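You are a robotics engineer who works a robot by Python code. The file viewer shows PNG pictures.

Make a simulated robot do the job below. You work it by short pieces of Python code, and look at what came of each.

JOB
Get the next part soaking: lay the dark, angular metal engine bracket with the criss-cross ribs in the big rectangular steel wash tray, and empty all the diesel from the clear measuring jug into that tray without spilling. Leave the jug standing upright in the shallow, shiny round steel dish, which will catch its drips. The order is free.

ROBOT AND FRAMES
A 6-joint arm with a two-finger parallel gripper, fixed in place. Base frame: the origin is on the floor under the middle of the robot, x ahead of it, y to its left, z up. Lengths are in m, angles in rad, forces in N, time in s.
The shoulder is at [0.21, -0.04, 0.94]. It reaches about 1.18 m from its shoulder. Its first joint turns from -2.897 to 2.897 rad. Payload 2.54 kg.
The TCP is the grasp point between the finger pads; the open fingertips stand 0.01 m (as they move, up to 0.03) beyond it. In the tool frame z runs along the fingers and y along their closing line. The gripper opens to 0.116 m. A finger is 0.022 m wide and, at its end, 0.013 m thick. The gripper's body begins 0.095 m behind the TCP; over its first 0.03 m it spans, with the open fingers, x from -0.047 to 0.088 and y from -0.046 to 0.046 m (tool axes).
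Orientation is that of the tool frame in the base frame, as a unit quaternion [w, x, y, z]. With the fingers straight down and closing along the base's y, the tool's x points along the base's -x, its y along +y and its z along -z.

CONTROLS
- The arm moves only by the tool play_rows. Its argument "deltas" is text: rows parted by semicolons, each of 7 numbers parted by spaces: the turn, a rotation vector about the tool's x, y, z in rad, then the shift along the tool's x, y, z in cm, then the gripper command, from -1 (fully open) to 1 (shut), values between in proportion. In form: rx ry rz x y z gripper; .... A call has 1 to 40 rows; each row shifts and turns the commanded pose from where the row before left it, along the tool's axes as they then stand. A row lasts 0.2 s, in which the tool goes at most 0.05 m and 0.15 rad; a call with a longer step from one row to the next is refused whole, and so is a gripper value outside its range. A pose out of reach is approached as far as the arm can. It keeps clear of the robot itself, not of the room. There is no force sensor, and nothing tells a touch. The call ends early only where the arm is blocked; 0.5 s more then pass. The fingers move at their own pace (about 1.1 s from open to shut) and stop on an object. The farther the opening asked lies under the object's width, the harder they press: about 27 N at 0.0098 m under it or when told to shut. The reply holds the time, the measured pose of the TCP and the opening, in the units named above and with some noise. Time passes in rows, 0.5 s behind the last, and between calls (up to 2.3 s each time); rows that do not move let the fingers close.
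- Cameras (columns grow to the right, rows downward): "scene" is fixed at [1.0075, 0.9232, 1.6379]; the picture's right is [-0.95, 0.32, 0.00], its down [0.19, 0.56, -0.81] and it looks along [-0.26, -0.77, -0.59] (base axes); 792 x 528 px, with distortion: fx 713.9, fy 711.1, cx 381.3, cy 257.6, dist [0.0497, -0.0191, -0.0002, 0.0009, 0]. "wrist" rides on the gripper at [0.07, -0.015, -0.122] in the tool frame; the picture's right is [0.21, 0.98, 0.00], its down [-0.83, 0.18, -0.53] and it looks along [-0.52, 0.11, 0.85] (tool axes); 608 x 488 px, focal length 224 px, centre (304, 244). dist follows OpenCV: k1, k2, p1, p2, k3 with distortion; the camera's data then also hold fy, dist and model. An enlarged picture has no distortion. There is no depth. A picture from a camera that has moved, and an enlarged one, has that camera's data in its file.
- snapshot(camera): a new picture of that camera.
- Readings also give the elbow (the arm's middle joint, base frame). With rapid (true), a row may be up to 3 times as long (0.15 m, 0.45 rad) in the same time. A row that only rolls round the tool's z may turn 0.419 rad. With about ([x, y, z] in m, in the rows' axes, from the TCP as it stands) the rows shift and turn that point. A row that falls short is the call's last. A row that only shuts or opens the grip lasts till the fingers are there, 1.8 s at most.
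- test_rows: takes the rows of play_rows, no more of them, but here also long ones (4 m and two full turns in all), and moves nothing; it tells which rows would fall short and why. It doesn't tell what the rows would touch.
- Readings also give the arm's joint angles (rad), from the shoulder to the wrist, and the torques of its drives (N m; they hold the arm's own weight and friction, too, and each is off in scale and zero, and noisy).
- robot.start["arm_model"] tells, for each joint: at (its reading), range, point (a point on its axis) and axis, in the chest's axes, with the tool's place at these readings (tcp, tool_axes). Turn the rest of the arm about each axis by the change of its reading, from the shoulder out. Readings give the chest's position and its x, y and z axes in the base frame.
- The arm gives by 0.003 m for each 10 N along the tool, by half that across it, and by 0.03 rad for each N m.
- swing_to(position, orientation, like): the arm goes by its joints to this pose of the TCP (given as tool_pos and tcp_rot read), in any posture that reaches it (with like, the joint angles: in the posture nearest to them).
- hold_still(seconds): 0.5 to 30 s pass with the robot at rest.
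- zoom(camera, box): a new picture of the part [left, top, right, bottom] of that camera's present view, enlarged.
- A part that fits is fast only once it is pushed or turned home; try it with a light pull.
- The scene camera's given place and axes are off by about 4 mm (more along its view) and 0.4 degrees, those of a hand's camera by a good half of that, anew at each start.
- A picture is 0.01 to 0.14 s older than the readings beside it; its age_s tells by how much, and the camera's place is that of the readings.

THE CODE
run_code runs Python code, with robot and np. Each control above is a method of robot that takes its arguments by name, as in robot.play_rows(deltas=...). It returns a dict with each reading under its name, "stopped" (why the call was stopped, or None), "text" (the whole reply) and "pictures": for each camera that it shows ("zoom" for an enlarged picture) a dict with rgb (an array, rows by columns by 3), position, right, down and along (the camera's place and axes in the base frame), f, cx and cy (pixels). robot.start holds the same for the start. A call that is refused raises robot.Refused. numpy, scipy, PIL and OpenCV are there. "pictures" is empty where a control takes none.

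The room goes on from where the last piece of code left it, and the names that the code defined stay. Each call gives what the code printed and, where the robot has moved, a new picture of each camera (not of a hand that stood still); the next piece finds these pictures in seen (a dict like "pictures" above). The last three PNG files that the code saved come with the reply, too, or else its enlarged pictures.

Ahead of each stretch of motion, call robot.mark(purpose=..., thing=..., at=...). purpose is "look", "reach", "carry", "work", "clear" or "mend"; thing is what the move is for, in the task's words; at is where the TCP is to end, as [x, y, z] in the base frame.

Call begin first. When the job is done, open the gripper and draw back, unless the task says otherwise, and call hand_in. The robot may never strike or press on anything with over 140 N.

Request:
begin()

```text
The code runs in /workdir/runs/start0.
clock: 0.0
tool_pos: [0.3665, 0.1668, 1.251]
tcp_rot: [0.001, 0.001, 1.0, 0.001]
finger_gap: 0.116
joint angles: [-0.92, -0.469, 0.0, 1.155, 0.0, 1.571, 0.92]
joint torques: [0.6, -2.12, -0.34, -13.21, -0.24, 0.17, 0.08]
elbow: [0.0881, -0.2029, 1.335]
chest position: [0.2111, 0.0009, 0.9394]
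chest axes: [[1.0, 0.0, -0.0005], [0.0, 1.0, 0.0002], [0.0005, -0.0002, 1.0]]
at 0 s; pictures: scene, wrist
```

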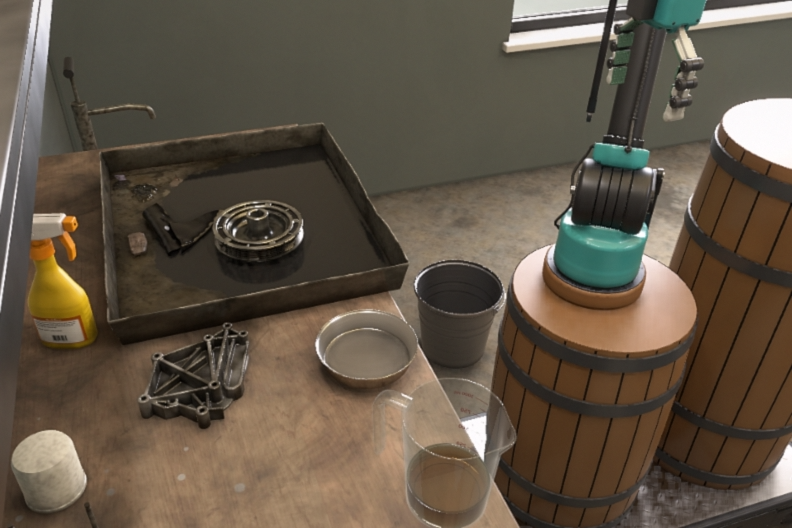

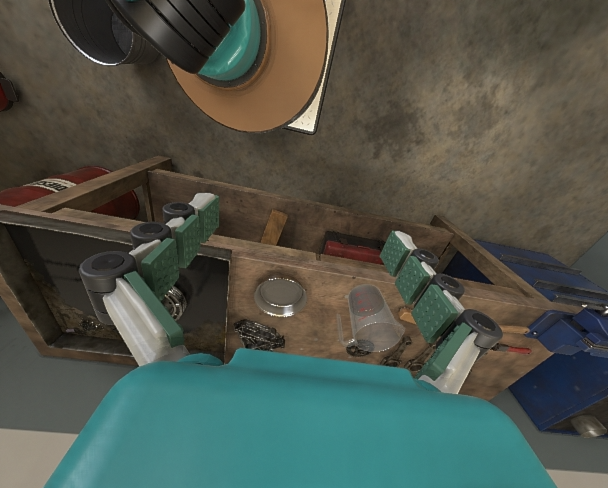

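```python
import json
s=robot.start
for k,v in s.items():
    if k!='pictures': print(k, v)
for c,p in s['pictures'].items():
    print(c,{k:(v if k!='rgb' else v.shape) for k,v in p.items()})
from PIL import Image
z=robot.zoom(camera='scene', box=[360,360,540,528])
print({k:(v if k!='rgb' else v.shape) for k,v in z['pictures']['zoom'].items()})
z2=robot.zoom(camera='scene', box=[120,300,280,440])
z3=robot.zoom(camera='scene', box=[80,100,440,360])
```

```text
stopped None
text clock: 0.0
tool_pos: [0.3665, 0.1668, 1.251]
tcp_rot: [0.001, 0.001, 1.0, 0.001]
finger_gap: 0.116
joint angles: [-0.92, -0.469, 0.0, 1.155, 0.0, 1.571, 0.92]
joint torques: [0.6, -2.12, -0.34, -13.21, -0.24, 0.17, 0.08]
elbow: [0.0881, -0.2029, 1.335]
chest position: [0.2111, 0.0009, 0.9394]
chest axes: [[1.0, 0.0, -0.0005], [0.0, 1.0, 0.0002], [0.0005, -0.0002, 1.0]]
clock 0.0
tool_pos [0.3665, 0.1668, 1.251]
tcp_rot [0.001, 0.001, 1.0, 0.001]
finger_gap 0.116
joint angles [-0.92, -0.469, 0.0, 1.155, 0.0, 1.571, 0.92]
joint torques [0.6, -2.12, -0.34, -13.21, -0.24, 0.17, 0.08]
elbow [0.0881, -0.2029, 1.335]
chest position [0.2111, 0.0009, 0.9394]
chest axes [[1.0, 0.0, -0.0005], [0.0, 1.0, 0.0002], [0.0005, -0.0002, 1.0]]
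arm_model {'at': [-0.91944, -0.46967, 0.0, 1.15558, 0.00087, 1.56992, 0.91909], 'range': [[-2.86234, 2.86234], [-0.90757, 1.46608], [0.0, 0.0], [0.48869, 2.9147], [-2.86234, 2.86234], [-2.00713, 2.00713], [-3.00197, 3.00197]], 'point': [[-0.0004, -0.0399, -0.1592], [-0.0004, -0.0398, 0.0008], [-0.0371, -0.0879, 0.1199], [-0.1228, -0.2, 0.3977], [0.0962, 0.0873, 0.5571], [0.1568, 0.1668, 0.5571], [0.1568, 0.1669, 0.4921]], 'axis': [[0.0005, -0.0002, -1.0], [0.0, 0.0, 0.0], [0.0, 0.0, 0.0], [0.0, 0.0, 0.0], [0.6063, 0.7953, 0.0001], [-0.7953, 0.6063, 0.0003], [0.0003, 0.001, -1.0]], 'slides': [False, False, False, False, False, False, False], 'tcp': [0.1569, 0.167, 0.3121], 'tool_axes': [[-1.0, -0.0003, -0.0003], [-0.0003, 1.0, 0.001], [0.0003, 0.001, -1.0]]}
scene {'position': array([1.0075, 0.9232, 1.6379]), 'right': array([-0.9464,  0.323 ,  0.    ]), 'down': array([ 0.19  ,  0.5569, -0.8086]), 'along': array([-0.2611, -0.7652, -0.5884]), 'f': 713.9, 'cx': 381.3, 'cy': 257.6, 'fy': 711.1, 'dist': array([ 0.0497, -0.0191, -0.0002,  0.0009,  0.    ]), 'model': 'radial', 'age_s': 0.051, 'rgb': (528, 792, 3)}
wrist {'position': array([0.2995, 0.152 , 1.3721]), 'right': array([-0.2133,  0.9769,  0.0012]), 'down': array([0.8254, 0.1796, 0.5352]), 'along': array([ 0.5226,  0.1152, -0.8447]), 'f': 224.0, 'cx': 304.0, 'cy': 244.0, 'age_s': 0.038, 'rgb': (488, 608, 3)}
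{'position': array([1.0075, 0.9232, 1.6379]), 'right': array([-0.9464,  0.323 ,  0.    ]), 'down': array([ 0.19  ,  0.5569, -0.8086]), 'along': array([-0.2611, -0.7652, -0.5884]), 'f': 2234.5, 'cx': 181.8, 'cy': -320.7, 'age_s': 0.051, 'rgb': (524, 792, 3)}
at 0 s; pictures: 002_zoom.png, 003_zoom.png, 004_zoom.png
```

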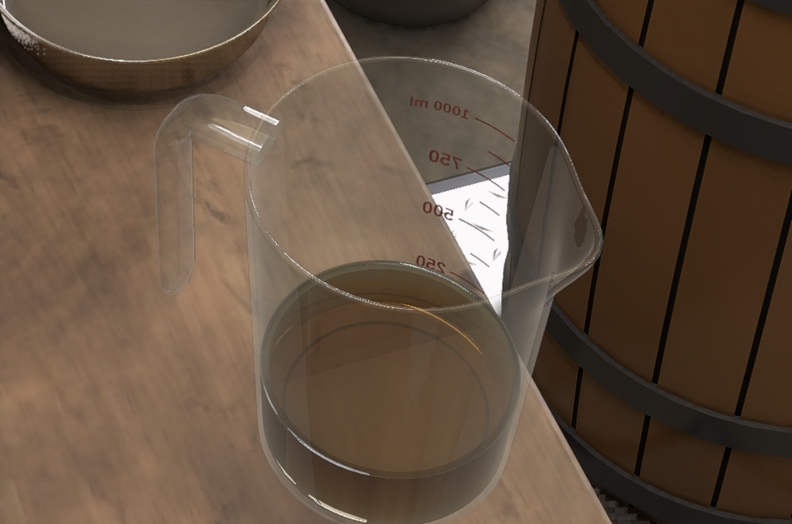

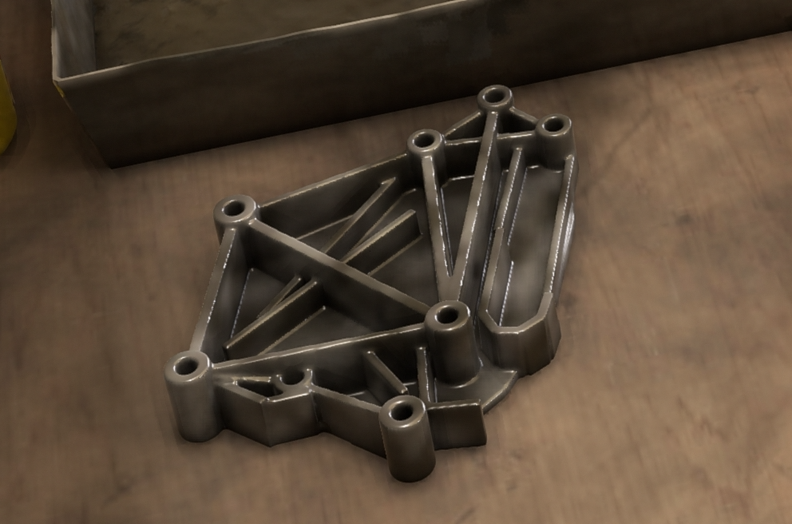

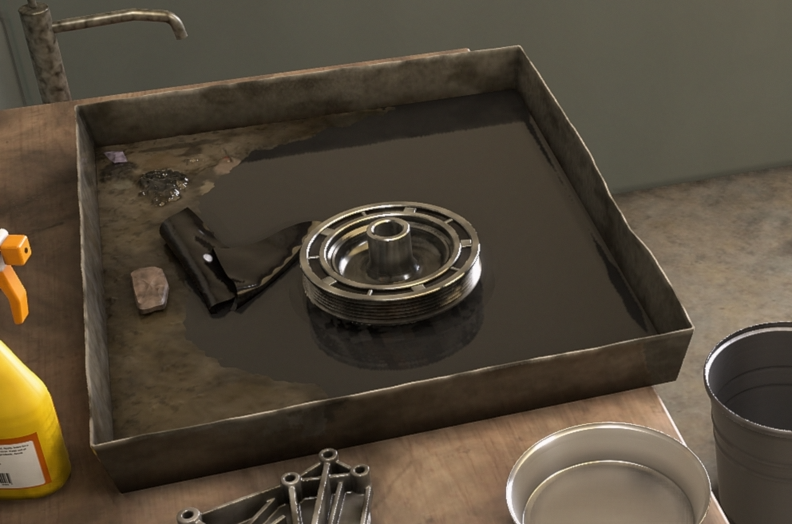

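```python
P={}
P['s_jug']=z['pictures']['zoom'];P['s_br']=z2['pictures']['zoom'];P['s_tray']=z3['pictures']['zoom']
P['s0']=s['pictures']['scene'];P['w0']=s['pictures']['wrist']
P['w_jug']=robot.zoom(camera='wrist', box=[320,270,425,365])['pictures']['zoom']
P['w_br']=robot.zoom(camera='wrist', box=[215,265,325,360])['pictures']['zoom']
P['w_tray']=robot.zoom(camera='wrist', box=[0,190,250,380])['pictures']['zoom']
for k in ['w_jug','w_br','w_tray','s_br','s_tray']:
    print(k,{kk:(v if kk!='rgb' else v.shape) for kk,v in P[k].items()})
```

```text
w_jug {'position': array([0.2995, 0.152 , 1.3721]), 'right': array([-0.2133,  0.9769,  0.0012]), 'down': array([0.8254, 0.1796, 0.5352]), 'along': array([ 0.5226,  0.1152, -0.8447]), 'f': 1150.6, 'cx': -47.9, 'cy': -133.6, 'age_s': 0.038, 'rgb': (488, 608, 3)}
w_br {'position': array([0.2995, 0.152 , 1.3721]), 'right': array([-0.2133,  0.9769,  0.0012]), 'down': array([0.8254, 0.1796, 0.5352]), 'along': array([ 0.5226,  0.1152, -0.8447]), 'f': 1150.6, 'cx': 478.7, 'cy': -107.9, 'age_s': 0.038, 'rgb': (488, 608, 3)}
w_tray {'position': array([0.2995, 0.152 , 1.3721]), 'right': array([-0.2133,  0.9769,  0.0012]), 'down': array([0.8254, 0.1796, 0.5352]), 'along': array([ 0.5226,  0.1152, -0.8447]), 'f': 544.7, 'cx': 739.3, 'cy': 144.3, 'age_s': 0.038, 'rgb': (488, 608, 3)}
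s_br {'position': array([1.0075, 0.9232, 1.6379]), 'right': array([-0.9464,  0.323 ,  0.    ]), 'down': array([ 0.19  ,  0.5569, -0.8086]), 'along': array([-0.2611, -0.7652, -0.5884]), 'f': 2669.6, 'cx': 1070.8, 'cy': -158.4, 'age_s': 0.051, 'rgb': (524, 792, 3)}
s_tray {'position': array([1.0075, 0.9232, 1.6379]), 'right': array([-0.9464,  0.323 ,  0.    ]), 'down': array([ 0.19  ,  0.5569, -0.8086]), 'along': array([-0.2611, -0.7652, -0.5884]), 'f': 1435.7, 'cx': 637.7, 'cy': 317.2, 'age_s': 0.051, 'rgb': (524, 792, 3)}
at 0 s; pictures: 005_zoom.png, 006_zoom.png, 007_zoom.png
```

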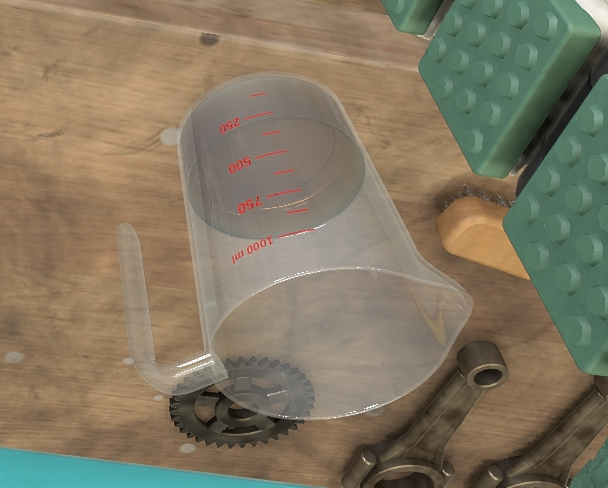

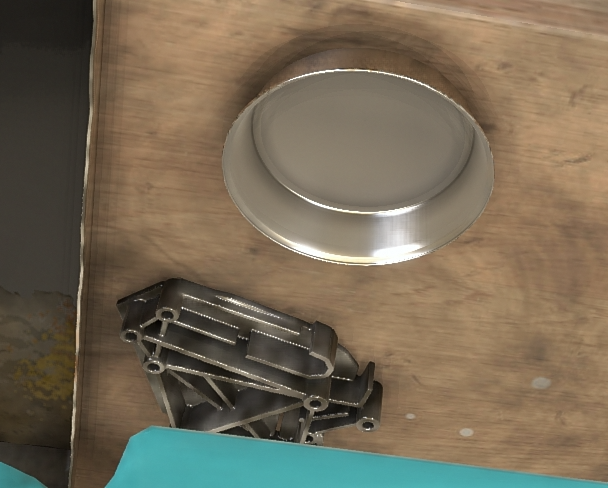

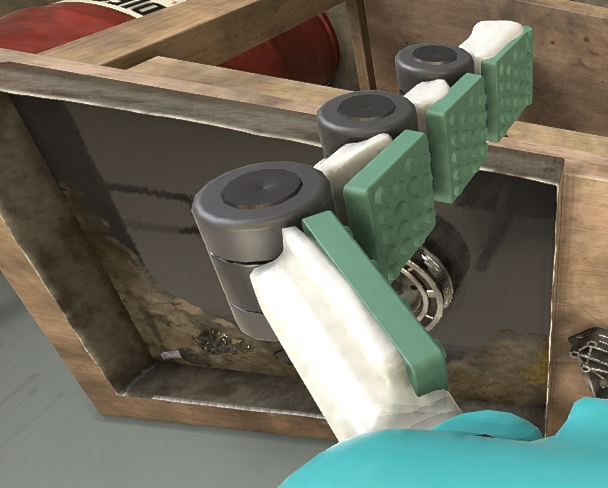

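```python
import cv2
from scipy.spatial.transform import Rotation as Rot
from scipy.optimize import least_squares
np.set_printoptions(precision=4,suppress=True)
def ray(p,u,v):
    if 'dist' in p:
        K=np.array([[p['f'],0,p['cx']],[0,p['fy'],p['cy']],[0,0,1]])
        x,y=cv2.undistortPoints(np.array([[[u,v]]],float),K,np.array(p['dist']))[0,0]
    else:
        x=(u-p['cx'])/p['f'];y=(v-p['cy'])/p['f']
    d=np.array(p['along'])+x*np.array(p['right'])+y*np.array(p['down'])
    return np.array(p['position']),d/np.linalg.norm(d)
def proj(p,X):
    X=np.atleast_2d(X)-p['position']
    x=X@p['right']/(X@p['along']);y=X@p['down']/(X@p['along'])
    if 'dist' in p:
        k1,k2,p1,p2,k3=p['dist'];r2=x*x+y*y;g=1+k1*r2+k2*r2*r2+k3*r2**3
        x,y=x*g+2*p1*x*y+p2*(r2+2*x*x),y*g+p1*(r2+2*y*y)+2*p2*x*y
        return np.c_[p['cx']+p['f']*x,p['cy']+p['fy']*y]
    return np.c_[p['cx']+p['f']*x,p['cy']+p['f']*y]
def tri(*obs):
    A=np.zeros((3,3));b=np.zeros(3);rs=[]
    for p,u,v in obs:
        o,d=ray(p,u,v);M=np.eye(3)-np.outer(d,d);A+=M;b+=M@o;rs.append((o,M))
    X=np.linalg.solve(A,b)
    return X,[round(float(np.linalg.norm(M@(X-o))),4) for o,M in rs]
def onz(p,u,v,z):
    o,d=ray(p,u,v);return o+d*(z-o[2])/d[2]
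sb=dict(A=(494,95),B=(554,123),C=(425,139),D=(235,207),E=(447,314),F=(187,366),G=(401,411),H=(291,377))
wb=dict(A=(129,334),B=(168,313),C=(154,366),E=(316,402),G=(368,424),H=(311,437))
for k in wb: print(k,tri((P['s_br'],*sb[k]),(P['w_br'],*wb[k])))
print('spout',tri((P['s_jug'],602,243),(P['w_jug'],471,303)))
print('handle tip',tri((P['s_jug'],174,292),(P['w_jug'],126,225)))
print('1000 mark',tri((P['s_jug'],476,119),(P['w_jug'],279,237)))
print('tray corner',tri((P['s_tray'],693,329),(P['w_tray'],562,158)))
print('tray corner far',tri((P['s_tray'],76,106),(P['w_tray'],116,398)))
P['s_dish']=robot.zoom(camera='scene', box=[300,295,435,400])['pictures']['zoom']
P['s_spots']=robot.zoom(camera='scene', box=[0,400,300,528])['pictures']['zoom']
P['w_right']=robot.zoom(camera='wrist', box=[330,240,560,400])['pictures']['zoom']
```

```text
A (array([0.9637, 0.0673, 0.9058]), [0.0035, 0.0035])
B (array([0.9428, 0.0892, 0.9026]), [0.004, 0.004])
C (array([0.9942, 0.0848, 0.9054]), [0.0037, 0.0037])
E (array([0.9994, 0.1926, 0.9128]), [0.004, 0.004])
G (array([1.0218, 0.2308, 0.9089]), [0.0038, 0.0038])
H (array([1.0577, 0.1955, 0.9017]), [0.0046, 0.0046])
spout (array([0.7029, 0.4888, 1.0245]), [0.0028, 0.0028])
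handle tip (array([0.8194, 0.3705, 0.904 ]), [0.0033, 0.0033])
1000 mark (array([0.7076, 0.4012, 0.998 ]), [0.0031, 0.0031])
tray corner (array([0.646 , 0.034 , 0.9176]), [0.0124, 0.0124])
tray corner far (array([ 1.1268, -0.5091,  0.945 ]), [0.0019, 0.0019])
at 0 s; pictures: 008_zoom.png, 009_zoom.png, 010_zoom.png
```

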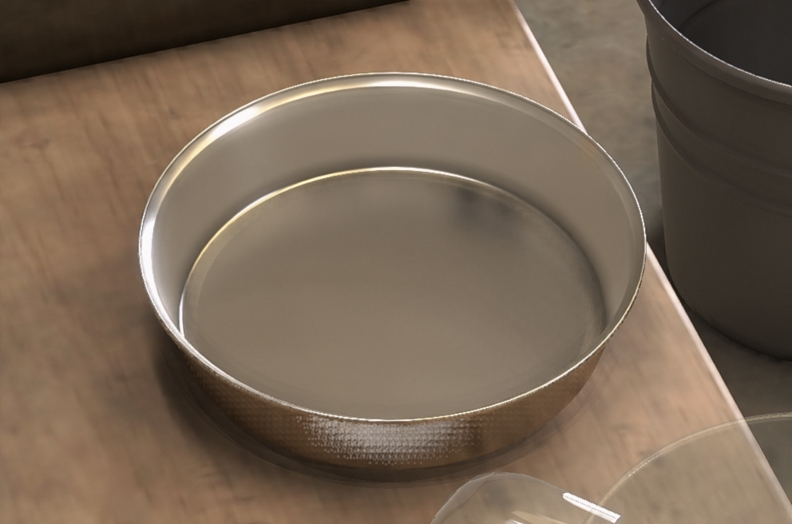

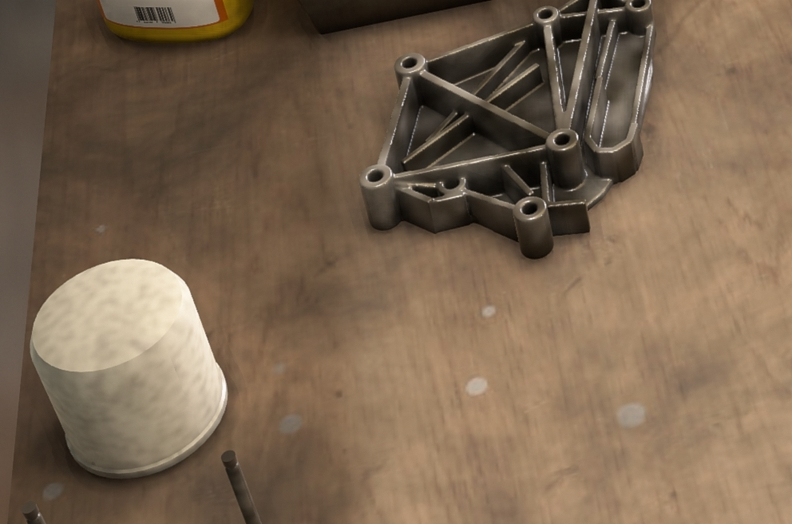

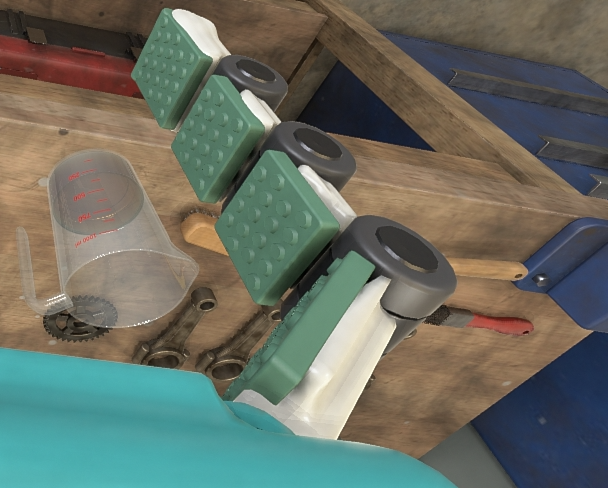

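```python
for a,b in [((488,311),(410,416)),((476,385),(465,432)),((631,414),(541,383))]:
    print(tri((P['s_spots'],*a),(P['w_br'],*b)))
def fitcirc(obs,x0,fixz=None):
    def res(x):
        r=[]
        z=x[2] if fixz is None else fixz
        for p,pts in obs:
            for u,v in pts:
                X=onz(p,u,v,z); r.append(np.hypot(X[0]-x[0],X[1]-x[1])-x[3])
        return r
    o=least_squares(res,x0); return o.x,np.abs(o.fun).max()
dish_s=[(139,250),(160,180),(230,113),(320,79),(400,72),(500,87),(590,138),(640,210),(645,260),(610,337),(520,398),(400,421),(290,405),(190,345)]
dish_w=[(222,158),(245,108),(290,79),(350,69),(420,84),(470,120),(494,175),(475,222),(430,253),(365,265),(300,253),(245,213)]
print('dish',fitcirc([(P['s_dish'],dish_s),(P['w_br'],dish_w)],[.77,.17,.91,.08]))
db_s=[(181,320),(200,255),(260,200),(380,167),(480,183),(570,240),(605,310)]
db_w=[(253,130),(270,170),(320,204),(370,212),(430,200),(465,165),(474,135)]
print('dish bottom',fitcirc([(P['s_dish'],db_s),(P['w_br'],db_w)],[.77,.17,.88,.07]))
jr_s=[(247,180),(262,128),(310,80),(400,57),(470,69),(530,103),(262,230),(310,275),(390,306),(450,308)]
jr_w=[(213,345),(235,308),(290,278),(350,268),(400,273),(230,385),(280,413),(330,418),(390,405)]
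print('jug rim',fitcirc([(P['s_jug'],jr_s),(P['w_jug'],jr_w)],[.75,.45,1.02,.06]))
jl_s=[(261,370),(280,310),(330,272),(390,260),(450,272),(500,315),(521,375),(500,430),(450,468),(390,478),(320,458),(275,415)]
jl_w=[(188,185),(205,145),(250,121),(300,117),(345,135),(364,168),(350,205),(310,230),(260,238),(210,222)]
print('jug liquid',fitcirc([(P['s_jug'],jl_s),(P['w_jug'],jl_w)],[.75,.45,.92,.05]))
```

```text
(array([1.0503, 0.2638, 0.88  ]), [0.0035, 0.0035])
(array([1.0606, 0.3061, 0.88  ]), [0.0034, 0.0034])
(array([0.9937, 0.3458, 0.8797]), [0.0036, 0.0036])
dish (array([0.7752, 0.1852, 0.9195, 0.0747]), np.float64(0.005515045240359423))
dish bottom (array([0.7763, 0.1861, 0.8891, 0.0638]), np.float64(0.004541858802767029))
jug rim (array([0.7508, 0.4389, 1.022 , 0.0592]), np.float64(0.006769184119646686))
jug liquid (array([0.753 , 0.4367, 0.9139, 0.0502]), np.float64(0.005522397835598401))
at 0 s; pictures: none, as the robot has not moved
```

```python
from PIL import ImageDraw
def ortho(p,xr,yr,z,res,name,grid=0.02):
    # picture: up = +x, left = +y
    xs=np.arange(xr[1],xr[0],-res);ys=np.arange(yr[1],yr[0],-res)
    X,Y=np.meshgrid(xs,ys,indexing='ij')
    uv=proj(p,np.c_[X.ravel(),Y.ravel(),np.full(X.size,z)]).astype(np.float32)
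    im=cv2.remap(np.ascontiguousarray(p['rgb']),uv[:,0].reshape(X.shape),uv[:,1].reshape(X.shape),cv2.INTER_CUBIC)
    im=(255*(im/255.)**0.7).astype(np.uint8)
    I=Image.fromarray(im);d=ImageDraw.Draw(I,'RGBA')
    for x in np.arange(np.ceil(xr[0]/grid)*grid,xr[1],grid):
        v=(xr[1]-x)/res;d.line([(0,v),(I.width,v)],fill=(0,255,255,60));d.text((0,v),'%.2f'%x,fill=(255,255,0))
    for y in np.arange(np.ceil(yr[0]/grid)*grid,yr[1],grid):
        u=(yr[1]-y)/res;d.line([(u,0),(u,I.height)],fill=(0,255,255,60));d.text((u,0),'%.2f'%y,fill=(255,255,0))
    if name: I.save(name)
    return I
ortho(P['s_br'],(0.91,1.13),(0.03,0.27),0.908,0.0003,'o_br.png')
ortho(P['s0'],(0.55,1.25),(-0.6,0.55),0.885,0.0011,'o_all.png',0.05)
P['s_h']=robot.zoom(camera='scene', box=[360,375,450,465])['pictures']['zoom']
Image.fromarray(P['s_h']['rgb']).save('h.png')
for nm,uv in dict(c1=(92,446),c2=(693,329),c3=(521,45),c4=(76,106)).items(): print(nm,onz(P['s_tray'],*uv,0.945))
for nm,uv in dict(b1=(122,492),b2=(677,381)).items(): print(nm,onz(P['s_tray'],*uv,0.88))
def pose(r):
    q=r['tcp_rot'];return np.array(r['tool_pos']),Rot.from_quat([q[1],q[2],q[3],q[0]]).as_matrix()
p0,R0=pose(s)
def ontool(p,u,v,y,pp,RR):
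    o,d=ray(p,u,v);o=RR.T@(o-pp);d=RR.T@d;return o+d*(y-o[1])/d[1]
for uv in [(165,9),(213,60),(170,130),(131,75),(216,75),(262,127),(212,203),(171,146),(272,151),(335,225),(268,305),(216,228)]:
    print(uv,ontool(P['w_right'],*uv,0.058,p0,R0))
```

```text
c1 [1.1288 0.0447 0.945 ]
c2 [0.6628 0.052  0.945 ]
c3 [ 0.6568 -0.5054  0.945 ]
c4 [ 1.1274 -0.5137  0.945 ]
b1 [1.12   0.0256 0.88  ]
b2 [0.6693 0.0351 0.88  ]
(165, 9) [0.0091 0.058  0.009 ]
(213, 60) [ 0.0118  0.058  -0.0179]
(170, 130) [-0.0087  0.058  -0.0169]
(131, 75) [-0.0122  0.058   0.0097]
(216, 75) [ 0.0102  0.058  -0.0212]
(262, 127) [ 0.0119  0.058  -0.0396]
(212, 203) [-0.0077  0.058  -0.0398]
(171, 146) [-0.0107  0.058  -0.0201]
(272, 151) [ 0.0107  0.058  -0.0445]
(335, 225) [ 0.0122  0.058  -0.062 ]
(268, 305) [-0.0072  0.058  -0.0621]
(216, 228) [-0.0098  0.058  -0.0442]
at 0 s; pictures: o_br.png, o_all.png, h.png
```

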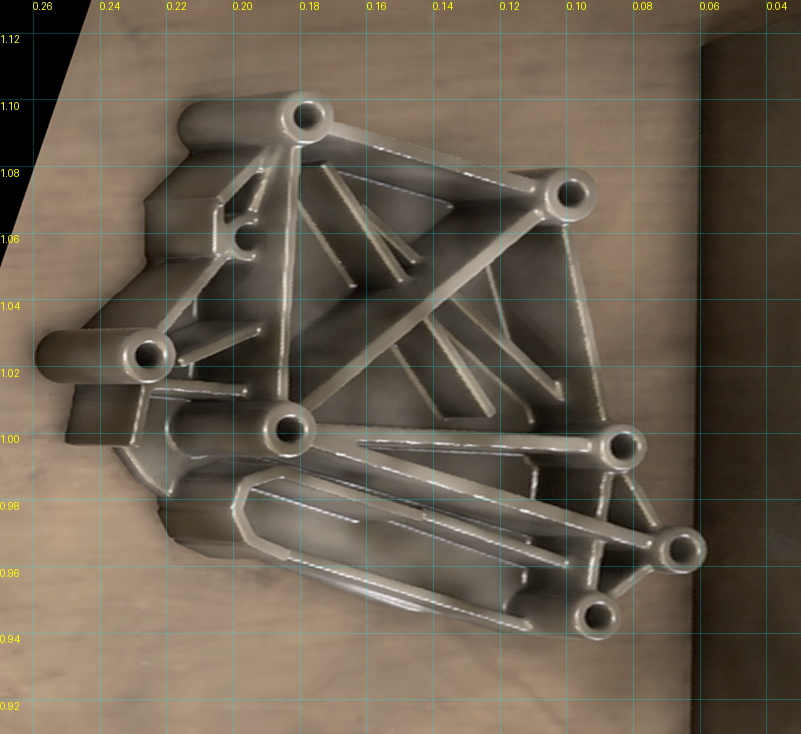

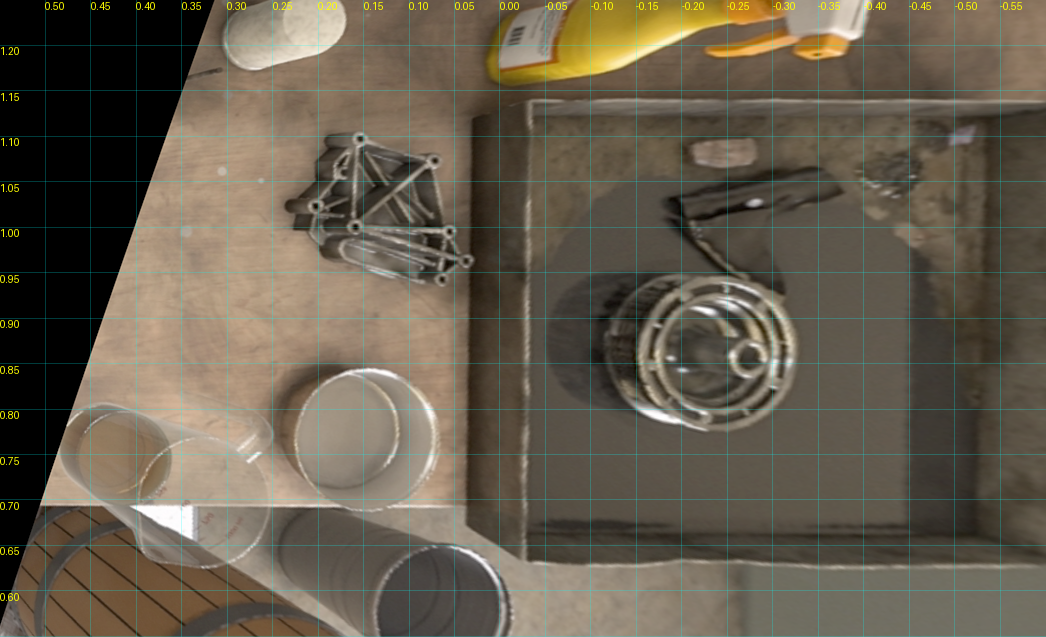

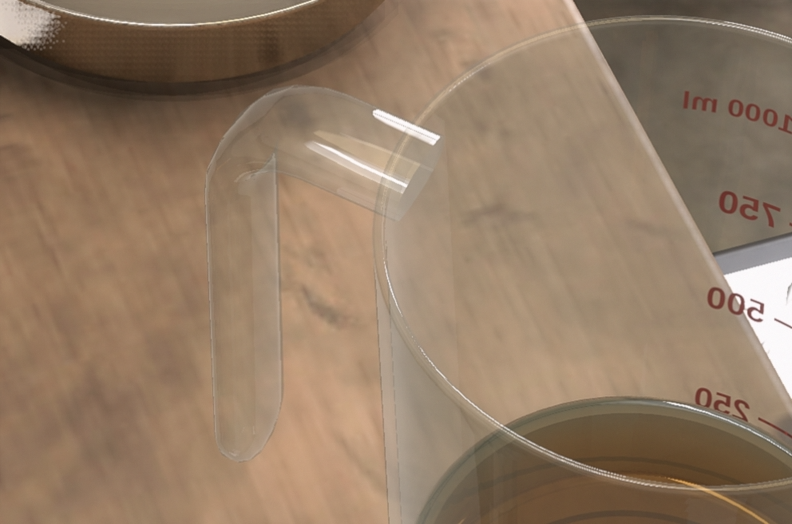

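```python
P['s_br2']=robot.zoom(camera='scene', box=[140,335,250,410])['pictures']['zoom']
P['s_pul']=robot.zoom(camera='scene', box=[115,170,325,300])['pictures']['zoom']
def gam(p,name,g=0.65,sc=1.5):
    im=(255*(p['rgb']/255.)**g).astype(np.uint8)
    I=Image.fromarray(im);I=I.resize((int(I.width*sc),int(I.height*sc)),Image.LANCZOS);I.save(name)
gam(P['s_br2'],'a.png');gam(P['s_pul'],'b.png')
```

```text
at 0 s; pictures: a.png, b.png
```

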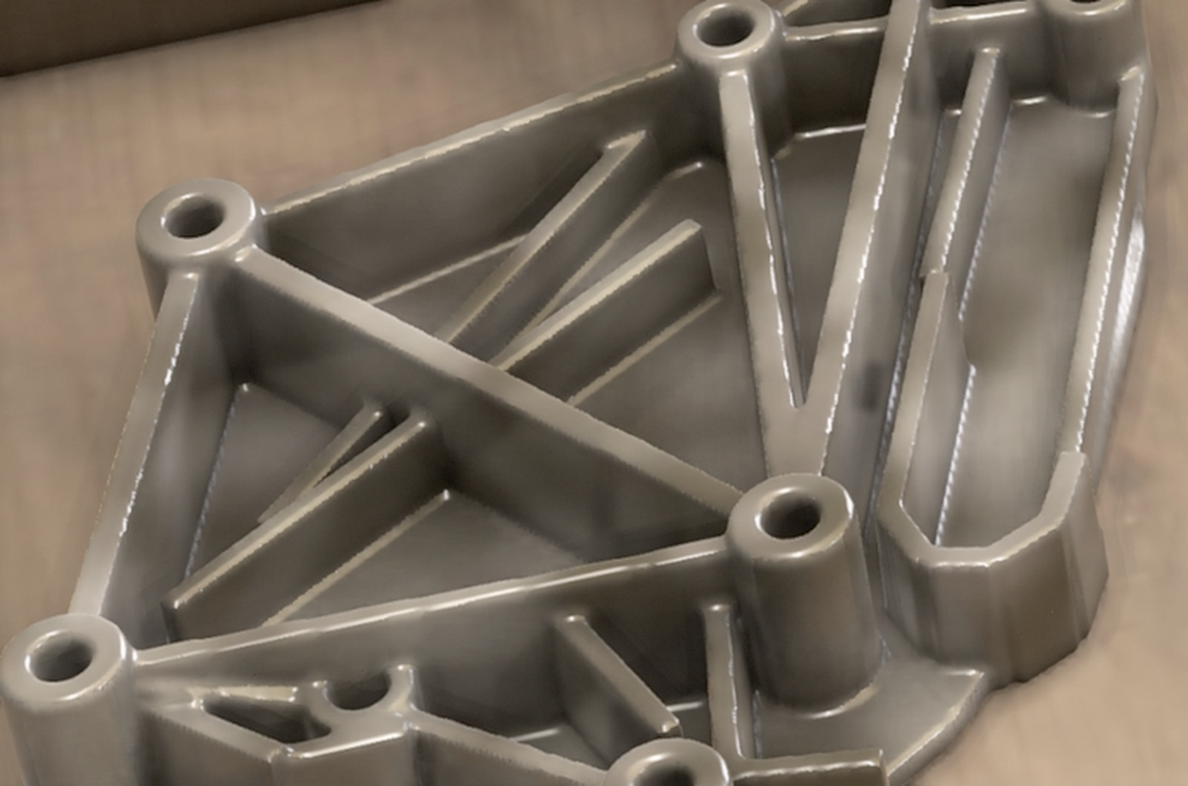

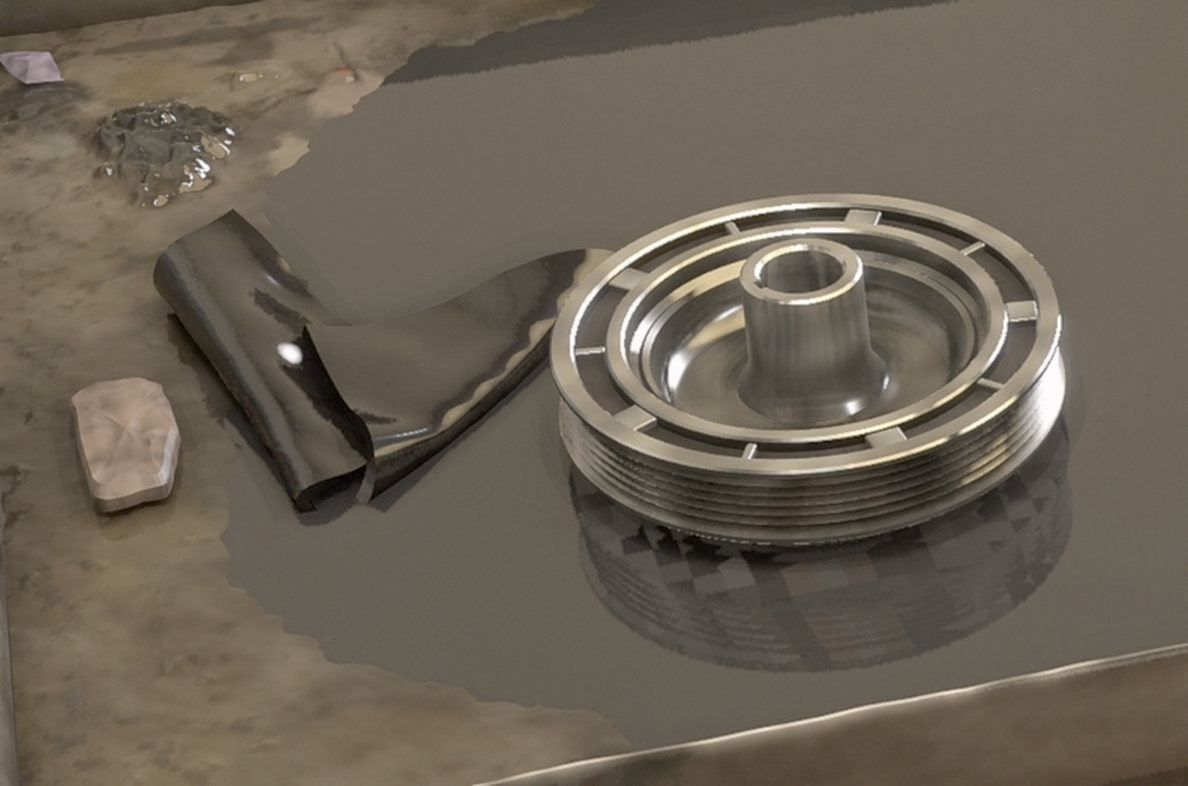

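```python
from scipy.spatial.transform import Slerp, RotationSpline
from scipy.interpolate import CubicSpline, PchipInterpolator
RD=np.diag([-1.,1,-1])
def Rz(a): return Rot.from_euler('z',a,degrees=True).as_matrix()
def down(yaw): return Rz(yaw)@RD
def gcmd(gap): return float(np.clip(1-gap/0.058,-1,1))
CMD=dict(p=p0.copy(),R=RD.copy(),g=-1.0)
CMD['R']=R0.copy()
def rows_from(poses,start=None):
    p,R=(CMD['p'],CMD['R']) if start is None else start
    out=[]
    for q,Q,g in poses:
        w=Rot.from_matrix(R.T@Q).as_rotvec();t=R.T@(q-p)*100
        out.append('%.5f %.5f %.5f %.4f %.4f %.4f %.4f'%(*w,*t,g));p,R=q,Q
    return '; '.join(out)
def path(wps,g=None,v=0.042,w=0.12,ramp=3,start=None):
    """smooth path through wps [(p,R)], trapezoid speed"""
    st=(CMD['p'],CMD['R']) if start is None else start
    ps=[st[0]]+[np.array(a,float) for a,b in wps];Rs=Rot.from_matrix(np.array([st[1]]+[b for a,b in wps]))
    d=[max(np.linalg.norm(ps[i+1]-ps[i])/v,(Rs[i].inv()*Rs[i+1]).magnitude()/w,1e-3) for i in range(len(wps))]
    t=np.r_[0,np.cumsum(d)]
    if len(wps)>1:
        fp=PchipInterpolator(t,np.array(ps));rv=np.array([(r*Rs[0].inv()).as_rotvec() for r in Rs]);fr0=PchipInterpolator(t,rv)
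        fr=lambda u:Rot.from_rotvec(fr0(u))*Rs[0]
    else:
        fp=lambda u:ps[0]+np.outer(u/t[-1],ps[1]-ps[0]);fr=Slerp(t,Rs)
    u=np.linspace(0,t[-1],600);pp=fp(u);rr=fr(u)
    c=np.r_[0,np.cumsum(np.maximum(np.linalg.norm(np.diff(pp,axis=0),axis=1)/v,(rr[:-1].inv()*rr[1:]).magnitude()/w))]
    n=1
    while True:
        k=np.arange(n)+.5;sp=np.minimum(1,np.minimum(k,n-k)/ramp) if ramp else np.ones(n)
        if sp.sum()>=c[-1]:break
        n+=1
    sc=np.cumsum(sp)/sp.sum();uu=np.clip(np.interp(sc*c[-1],c,u),0,t[-1]);uu[-1]=t[-1]
    g=CMD['g'] if g is None else g
    gs=[g(x) if callable(g) else g for x in sc]
    return list(zip(fp(uu),fr(uu).as_matrix(),gs))
LOG=[]
def show(r):
    p,R=pose(r)
    print('t',r['clock'],'stop',r['stopped'],'p',p,'err',p-CMD['p'],'rot err',Rot.from_matrix(R@CMD['R'].T).as_rotvec(),'gap',r['finger_gap'])
    print(' q',r['joint angles'],'tau',r['joint torques'])
def play(poses):
    r=robot.play_rows(deltas=rows_from(poses))
    CMD.update(p=poses[-1][0].copy(),R=poses[-1][1].copy(),g=poses[-1][2]);LOG.append(r);show(r);return r
def test(poses,start=None): print(robot.test_rows(deltas=rows_from(poses,start))['text'])
w0=P['w0'];Cp=R0.T@(w0['position']-p0);CR=R0.T@np.c_[w0['right'],w0['down'],w0['along']]
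def wcam(p,R):
    M=R@CR;return dict(position=p+R@Cp,right=M[:,0],down=M[:,1],along=M[:,2],f=224.,cx=304.,cy=244.)
for p,y,gap in [((0.66,0.17,1.17),-20,0.06),((0.72,0.17,1.15),-25,0.06),((0.62,0.17,1.18),-10,0.06)]:
    p=np.array(p);R=down(y);c=wcam(p,R)
    print(p,y,'jug',proj(c,[[.751,.438,.88],[.751,.438,1.02],[.82,.37,.95]]).round(),'dish',proj(c,[.775,.185,.9]).round(),'br',proj(c,[1.02,.14,.9]).round())
    print(' finger',proj(c,[p+R@np.array([0,gap/2,z]) for z in (0.025,-.02,-.05)]).round())
test(path([((0.97,0.15,1.03),down(-50))]))
```

```text
[0.66 0.17 1.17] -20 jug [[454. 182.]
 [515. 213.]
 [428. 237.]] dish [[320. 215.]] br [[311. 306.]]
 finger [[344. 224.]
 [356. 261.]
 [370. 301.]]
[0.72 0.17 1.15] -25 jug [[475. 133.]
 [561. 148.]
 [448. 199.]] dish [[320. 186.]] br [[320. 294.]]
 finger [[344. 224.]
 [356. 261.]
 [370. 301.]]
[0.62 0.17 1.18] -10 jug [[429. 222.]
 [472. 262.]
 [400. 268.]] dish [[308. 232.]] br [[286. 313.]]
 finger [[344. 224.]
 [356. 261.]
 [370. 301.]]
every row is in reach
at 0 s; pictures: scene, wrist
```

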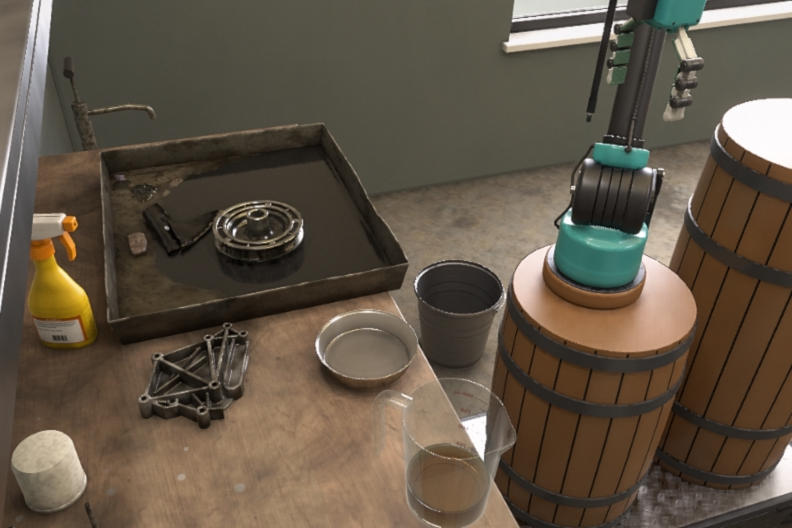

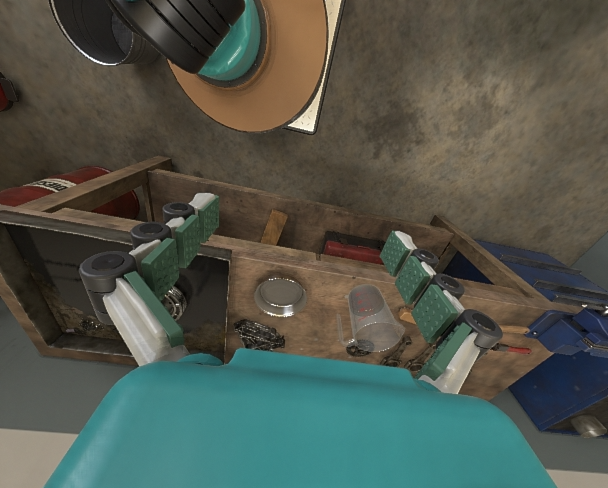

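```python
robot.mark(purpose='reach',thing='engine bracket',at=[1.02,0.15,0.92])
r=play(path([((0.72,0.16,1.135),down(-25))],g=lambda x:-1+x*(gcmd(0.07)+1),v=0.048,ramp=2))
P['w1']=r['pictures']['wrist'];P['s1']=r['pictures']['scene']
P['w1_jug']=robot.zoom(camera='wrist', box=[430,70,608,230])['pictures']['zoom']
P['w1_dish']=robot.zoom(camera='wrist', box=[260,130,385,230])['pictures']['zoom']
P['w1_br']=robot.zoom(camera='wrist', box=[270,255,375,340])['pictures']['zoom']
```

```text
t 3.1 stop None p [0.7216 0.1622 1.132 ] err [ 0.0016  0.0022 -0.003 ] rot err [0.0028 0.0035 0.009 ] gap 0.0701
 q [-0.374, 0.124, 0.0, 1.578, 0.002, 1.573, 0.805] tau [0.46, -21.68, 0.18, -14.47, -0.27, 0.22, 0.09]
Traceback (most recent call last):
  File "code8", line 4, in <module>
    P['w1']=r['pictures']['wrist'];P['s1']=r['pictures']['scene']
            ~~~~~~~~~~~~~^^^^^^^^^
KeyError: 'wrist'
at 3 s; pictures: scene, wrist
```

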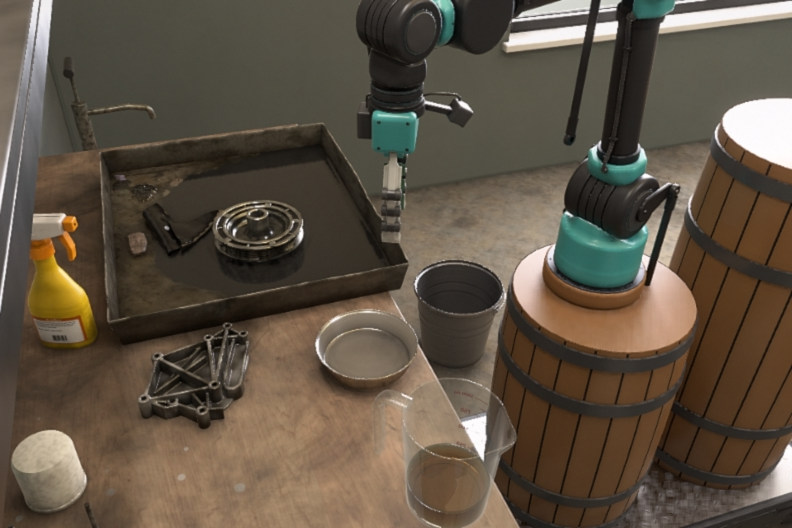

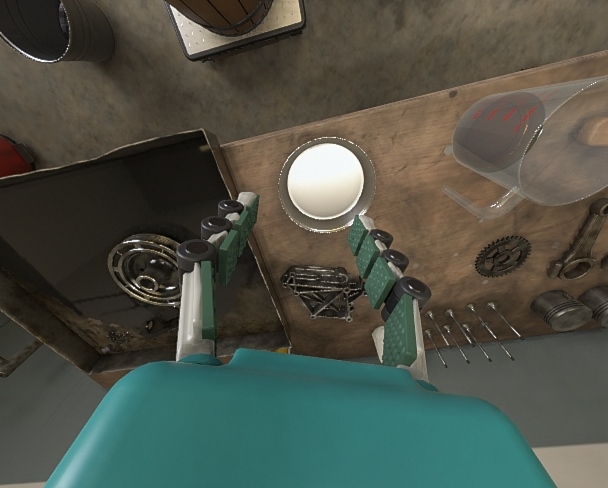

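```python
P['w1']=seen['wrist'];P['s1']=seen['scene']
print(P['w1']['position'],wcam(CMD['p'],CMD['R'])['position'],wcam(*pose(r))['position'])
P['w1_jug']=robot.zoom(camera='wrist', box=[430,70,608,230])['pictures']['zoom']
P['w1_dish']=robot.zoom(camera='wrist', box=[260,130,385,230])['pictures']['zoom']
P['w1_br']=robot.zoom(camera='wrist', box=[270,255,375,340])['pictures']['zoom']
for k in ['w1','w1_jug','w1_dish','w1_br']: print(P[k]['position'],P[k]['along'],P[k]['right'])
```

```text
[0.654  0.1764 1.2546] [0.6533 0.1749 1.2563] [0.6552 0.1761 1.2535]
[0.654  0.1764 1.2546] [ 0.5199 -0.1126 -0.8467] [ 0.2113  0.9774 -0.0003]
[0.654  0.1764 1.2546] [ 0.5199 -0.1126 -0.8467] [ 0.2113  0.9774 -0.0003]
[0.654  0.1764 1.2546] [ 0.5199 -0.1126 -0.8467] [ 0.2113  0.9774 -0.0003]
[0.654  0.1764 1.2546] [ 0.5199 -0.1126 -0.8467] [ 0.2113  0.9774 -0.0003]
at 3 s; pictures: 018_zoom.png, 019_zoom.png, 020_zoom.png
```

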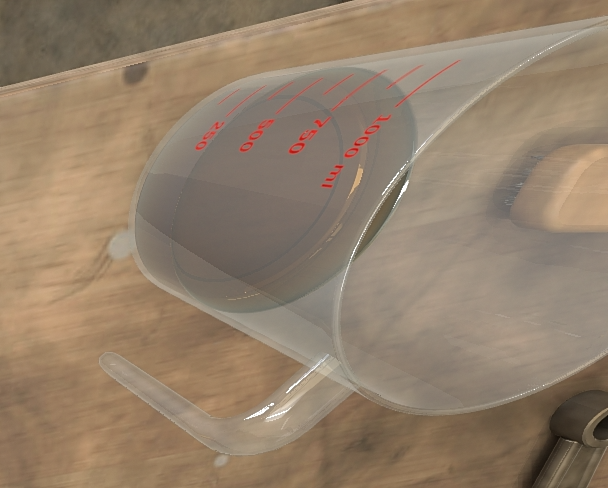

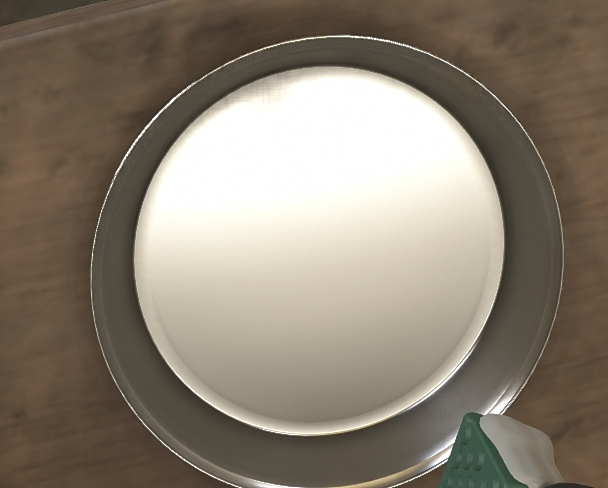

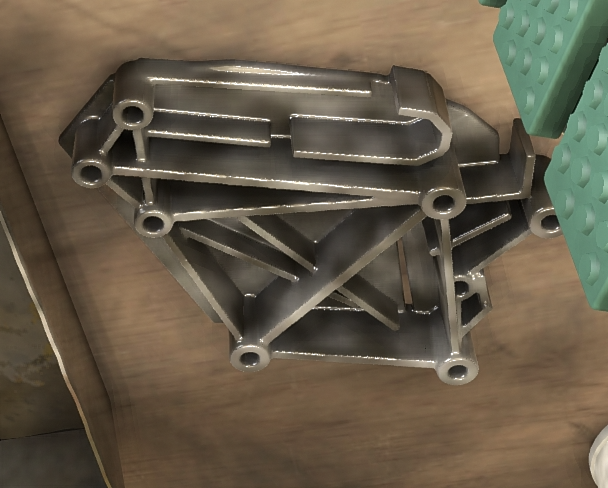

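```python
w1b=dict(A=(89,173),B=(131,113),C=(152,222),D=(249,357),E=(443,204),F=(457,371),G=(549,222),H=(461,288))
OBS={}
def add(n,*o): OBS.setdefault(n,[]).extend(o)
for k,v in sb.items(): add(k,('s_br',*v))
for k,v in wb.items():
    if k!='H': add(k,('w_br',*v))
for k,v in w1b.items(): add(k,('w1_br',*v))
for i,(a,b) in enumerate([((488,311),(410,416)),((476,385),(465,432)),((631,414),(541,383))]): add('sp%d'%i,('s_spots',*a),('w_br',*b))
add('m1000',('s_jug',476,119),('w_jug',279,237),('w1_jug',396,106))
add('m750',('s_jug',467,166),('w_jug',267,197),('w1_jug',331,110))
add('m500',('s_jug',459,219),('w_jug',256,157),('w1_jug',276,113))
add('m250',('s_jug',450,271),('w_jug',244,119),('w1_jug',227,116))
add('knot',('w_jug',209,39),('w1_jug',135,73))
add('spj',('w_jug',128,361),('w1_jug',221,461))
add('tc4',('s_tray',76,106),('w_tray',116,398))
def view(k): return 's' if k.startswith('s') else {'w':'w0'}.get(k.split('_')[0],k.split('_')[0])
COR={}
def corr(k,c=None):
    c=COR if c is None else c
    p=dict(P[k]);v=view(k);M=np.c_[p['right'],p['down'],p['along']];o=np.array(p['position'])
    for key in ([v] if v=='s' else ['mount',v]):
        if key in c:
            o=o+M@c[key][:3];M=M@Rot.from_rotvec(c[key][3:]).as_matrix()
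    p.update(position=o,right=M[:,0],down=M[:,1],along=M[:,2]);return p
def ba():
    names=[n for n in OBS if len(OBS[n])>1]
    vs=sorted({view(o[0]) for n in names for o in OBS[n]})+['mount']
    sig={v:np.array([.0007]*3+[.002]*3) for v in vs};sig['s']=np.array([.003,.003,.006,.005,.005,.005]);sig['mount']=np.array([.002,.002,.003,.003,.003,.003])
    X0=np.array([tri(*[(P[k],u,v) for k,u,v in OBS[n]])[0] for n in names])
    keys={o[0] for n in names for o in OBS[n]}
    def res(x):
        c={v:x[6*i:6*i+6] for i,v in enumerate(vs)};X=x[6*len(vs):].reshape(-1,3)
        cam={k:corr(k,c) for k in keys}
        r=[c[v]/sig[v] for v in vs]
        for n,Xn in zip(names,X):
            for k,u,v in OBS[n]: r.append((proj(cam[k],Xn)[0]-[u,v])/1.3)
        return np.concatenate(r)
    o=least_squares(res,np.r_[np.zeros(6*len(vs)),X0.ravel()],x_scale=0.003,loss='soft_l1',f_scale=2)
    COR.clear();COR.update({v:o.x[6*i:6*i+6] for i,v in enumerate(vs)})
    X=dict(zip(names,o.x[6*len(vs):].reshape(-1,3)))
    for v in vs: print(v,COR[v])
    for n in names: print(n,X[n],[float(np.linalg.norm(proj(corr(k),X[n])[0]-[u,v]).round(1)) for k,u,v in OBS[n]])
    return X
X=ba()
def T(*o): return tri(*[(corr(k),u,v) for k,u,v in o])
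for nm,a,b in [('cross rib end F',(172,603),(397,327)),('cross at ED',(418,420),(341,289)),('small rib',(572,620),(436,253)),('small rib end',(670,725),(510,215)),('oval step',(935,272),(292,154)),('outer step',(1072,455),(397,110))]:
    print(nm,T(('s_br2',a[0]/1.5,a[1]/1.5),('w1_br',*b)))
ortho(corr('w1_br'),(0.92,1.12),(0.04,0.25),0.905,0.00025,'o_br.png',0.01)
```

```text
s [ 0.0017  0.002   0.0008 -0.      0.0054 -0.0017]
w0 [-0.0002 -0.0003  0.0002  0.0002  0.0002 -0.0009]
w1 [ 0.0002  0.0003 -0.0003  0.0002 -0.0005  0.002 ]
mount [-0.0002  0.0002 -0.0018  0.0009 -0.0006  0.0022]
A [0.9578 0.069  0.9064] [0.2, 1.3, 0.8]
B [0.937  0.09   0.9027] [0.7, 0.8, 0.2]
C [0.9881 0.0855 0.9052] [0.4, 0.5, 0.6]
D [1.0634 0.1073 0.9105] [0.7, 0.7]
E [0.9942 0.1928 0.9129] [0.2, 1.3, 0.9]
F [1.087  0.1877 0.9122] [0.3, 0.3]
G [1.0167 0.2306 0.9083] [0.2, 1.2, 0.7]
H [1.0525 0.1948 0.9014] [0.4, 0.5]
sp0 [1.045  0.2641 0.8797] [0.2, 0.3]
sp1 [1.0555 0.3064 0.8797] [0.3, 0.4]
sp2 [0.989  0.3462 0.8795] [0.0, 0.0]
m1000 [0.7041 0.402  0.9976] [0.8, 1.7, 0.8]
m750 [0.7054 0.4022 0.9718] [0.1, 1.4, 0.9]
m500 [0.7071 0.4039 0.9433] [0.2, 0.8, 0.5]
m250 [0.7089 0.4049 0.9137] [0.5, 0.2, 0.5]
knot [0.6874 0.3847 0.8765] [0.2, 0.2]
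spj [0.8353 0.3795 0.9838] [21.4, 4.9]
tc4 [ 1.1174 -0.5047  0.9457] [1.7, 1.4]
cross rib end F (array([1.0742, 0.1672, 0.8971]), [0.0, 0.0])
cross at ED (array([1.0395, 0.1493, 0.9036]), [0.0006, 0.0006])
small rib (array([1.0259, 0.1894, 0.9027]), [0.0032, 0.0032])
small rib end (array([1.0143, 0.217 , 0.9041]), [0.0001, 0.0001])
oval step (array([0.9682, 0.1426, 0.9025]), [0.0002, 0.0002])
outer step (array([0.9565, 0.1828, 0.9017]), [0.0004, 0.0004])
at 3 s; pictures: o_br.png
```

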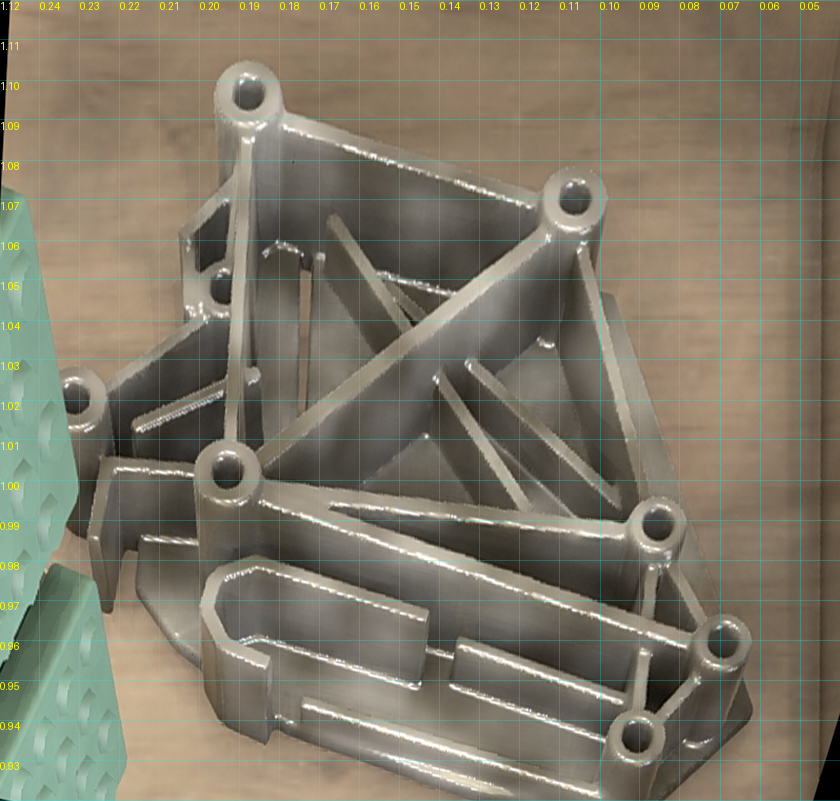

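```python
del OBS['spj']
import io,contextlib
with contextlib.redirect_stdout(io.StringIO()): X=ba()
e=X['D']-X['E'];e[2]=0;e/=np.linalg.norm(e);yawB=np.degrees(np.arctan2(e[1],e[0]));G=X['E']+0.045*e
print(X['E'],X['D'],yawB,G)
g0=CMD['g']
robot.mark(purpose='reach',thing='engine bracket',at=[G[0],G[1],0.922])
r=play(path([((0.93,0.158,1.06),down(-45)),((G[0],G[1],0.975),down(yawB))],g=lambda x:g0+min(1,1.3*x)*(gcmd(0.02)-g0),v=0.046,ramp=2.5))
```

```text
[0.9952 0.1926 0.9115] [1.0647 0.1068 0.909 ] -51.007090449723684 [1.0236 0.1576 0.9115]
t 6.4 stop None p [1.0244 0.1578 0.9741] err [ 0.0008  0.0002 -0.0009] rot err [ 0.0018 -0.0009  0.0059] gap 0.0199
 q [-0.239, 0.874, 0.0, 1.583, 0.0, 1.571, 1.124] tau [0.76, -42.62, 0.25, -14.54, -0.03, 0.07, -0.02]
at 6 s; pictures: scene, wrist
```

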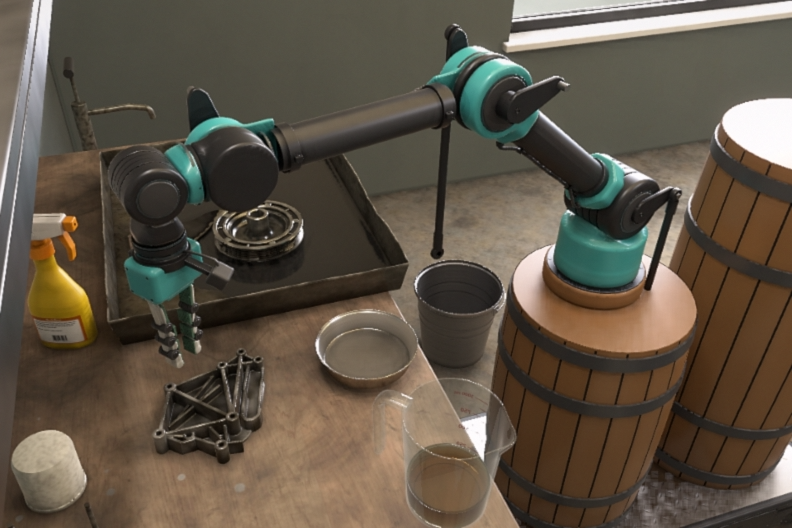

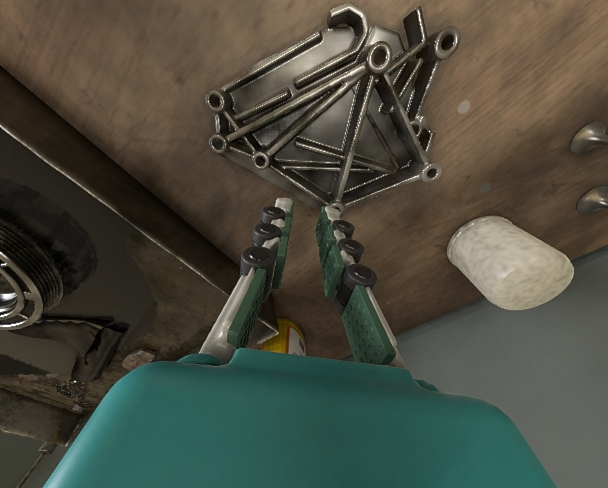

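```python
P['w2']=seen['wrist'];P['s2']=seen['scene']
P['w2_br']=robot.zoom(camera='wrist', box=[190,0,480,235])['pictures']['zoom']
P['s2_br']=robot.zoom(camera='scene', box=[120,320,300,470])['pictures']['zoom']
P['w2_f']=robot.zoom(camera='wrist', box=[240,180,380,290])['pictures']['zoom']
```

```text
at 6 s; pictures: 023_zoom.png, 024_zoom.png, 025_zoom.png
```

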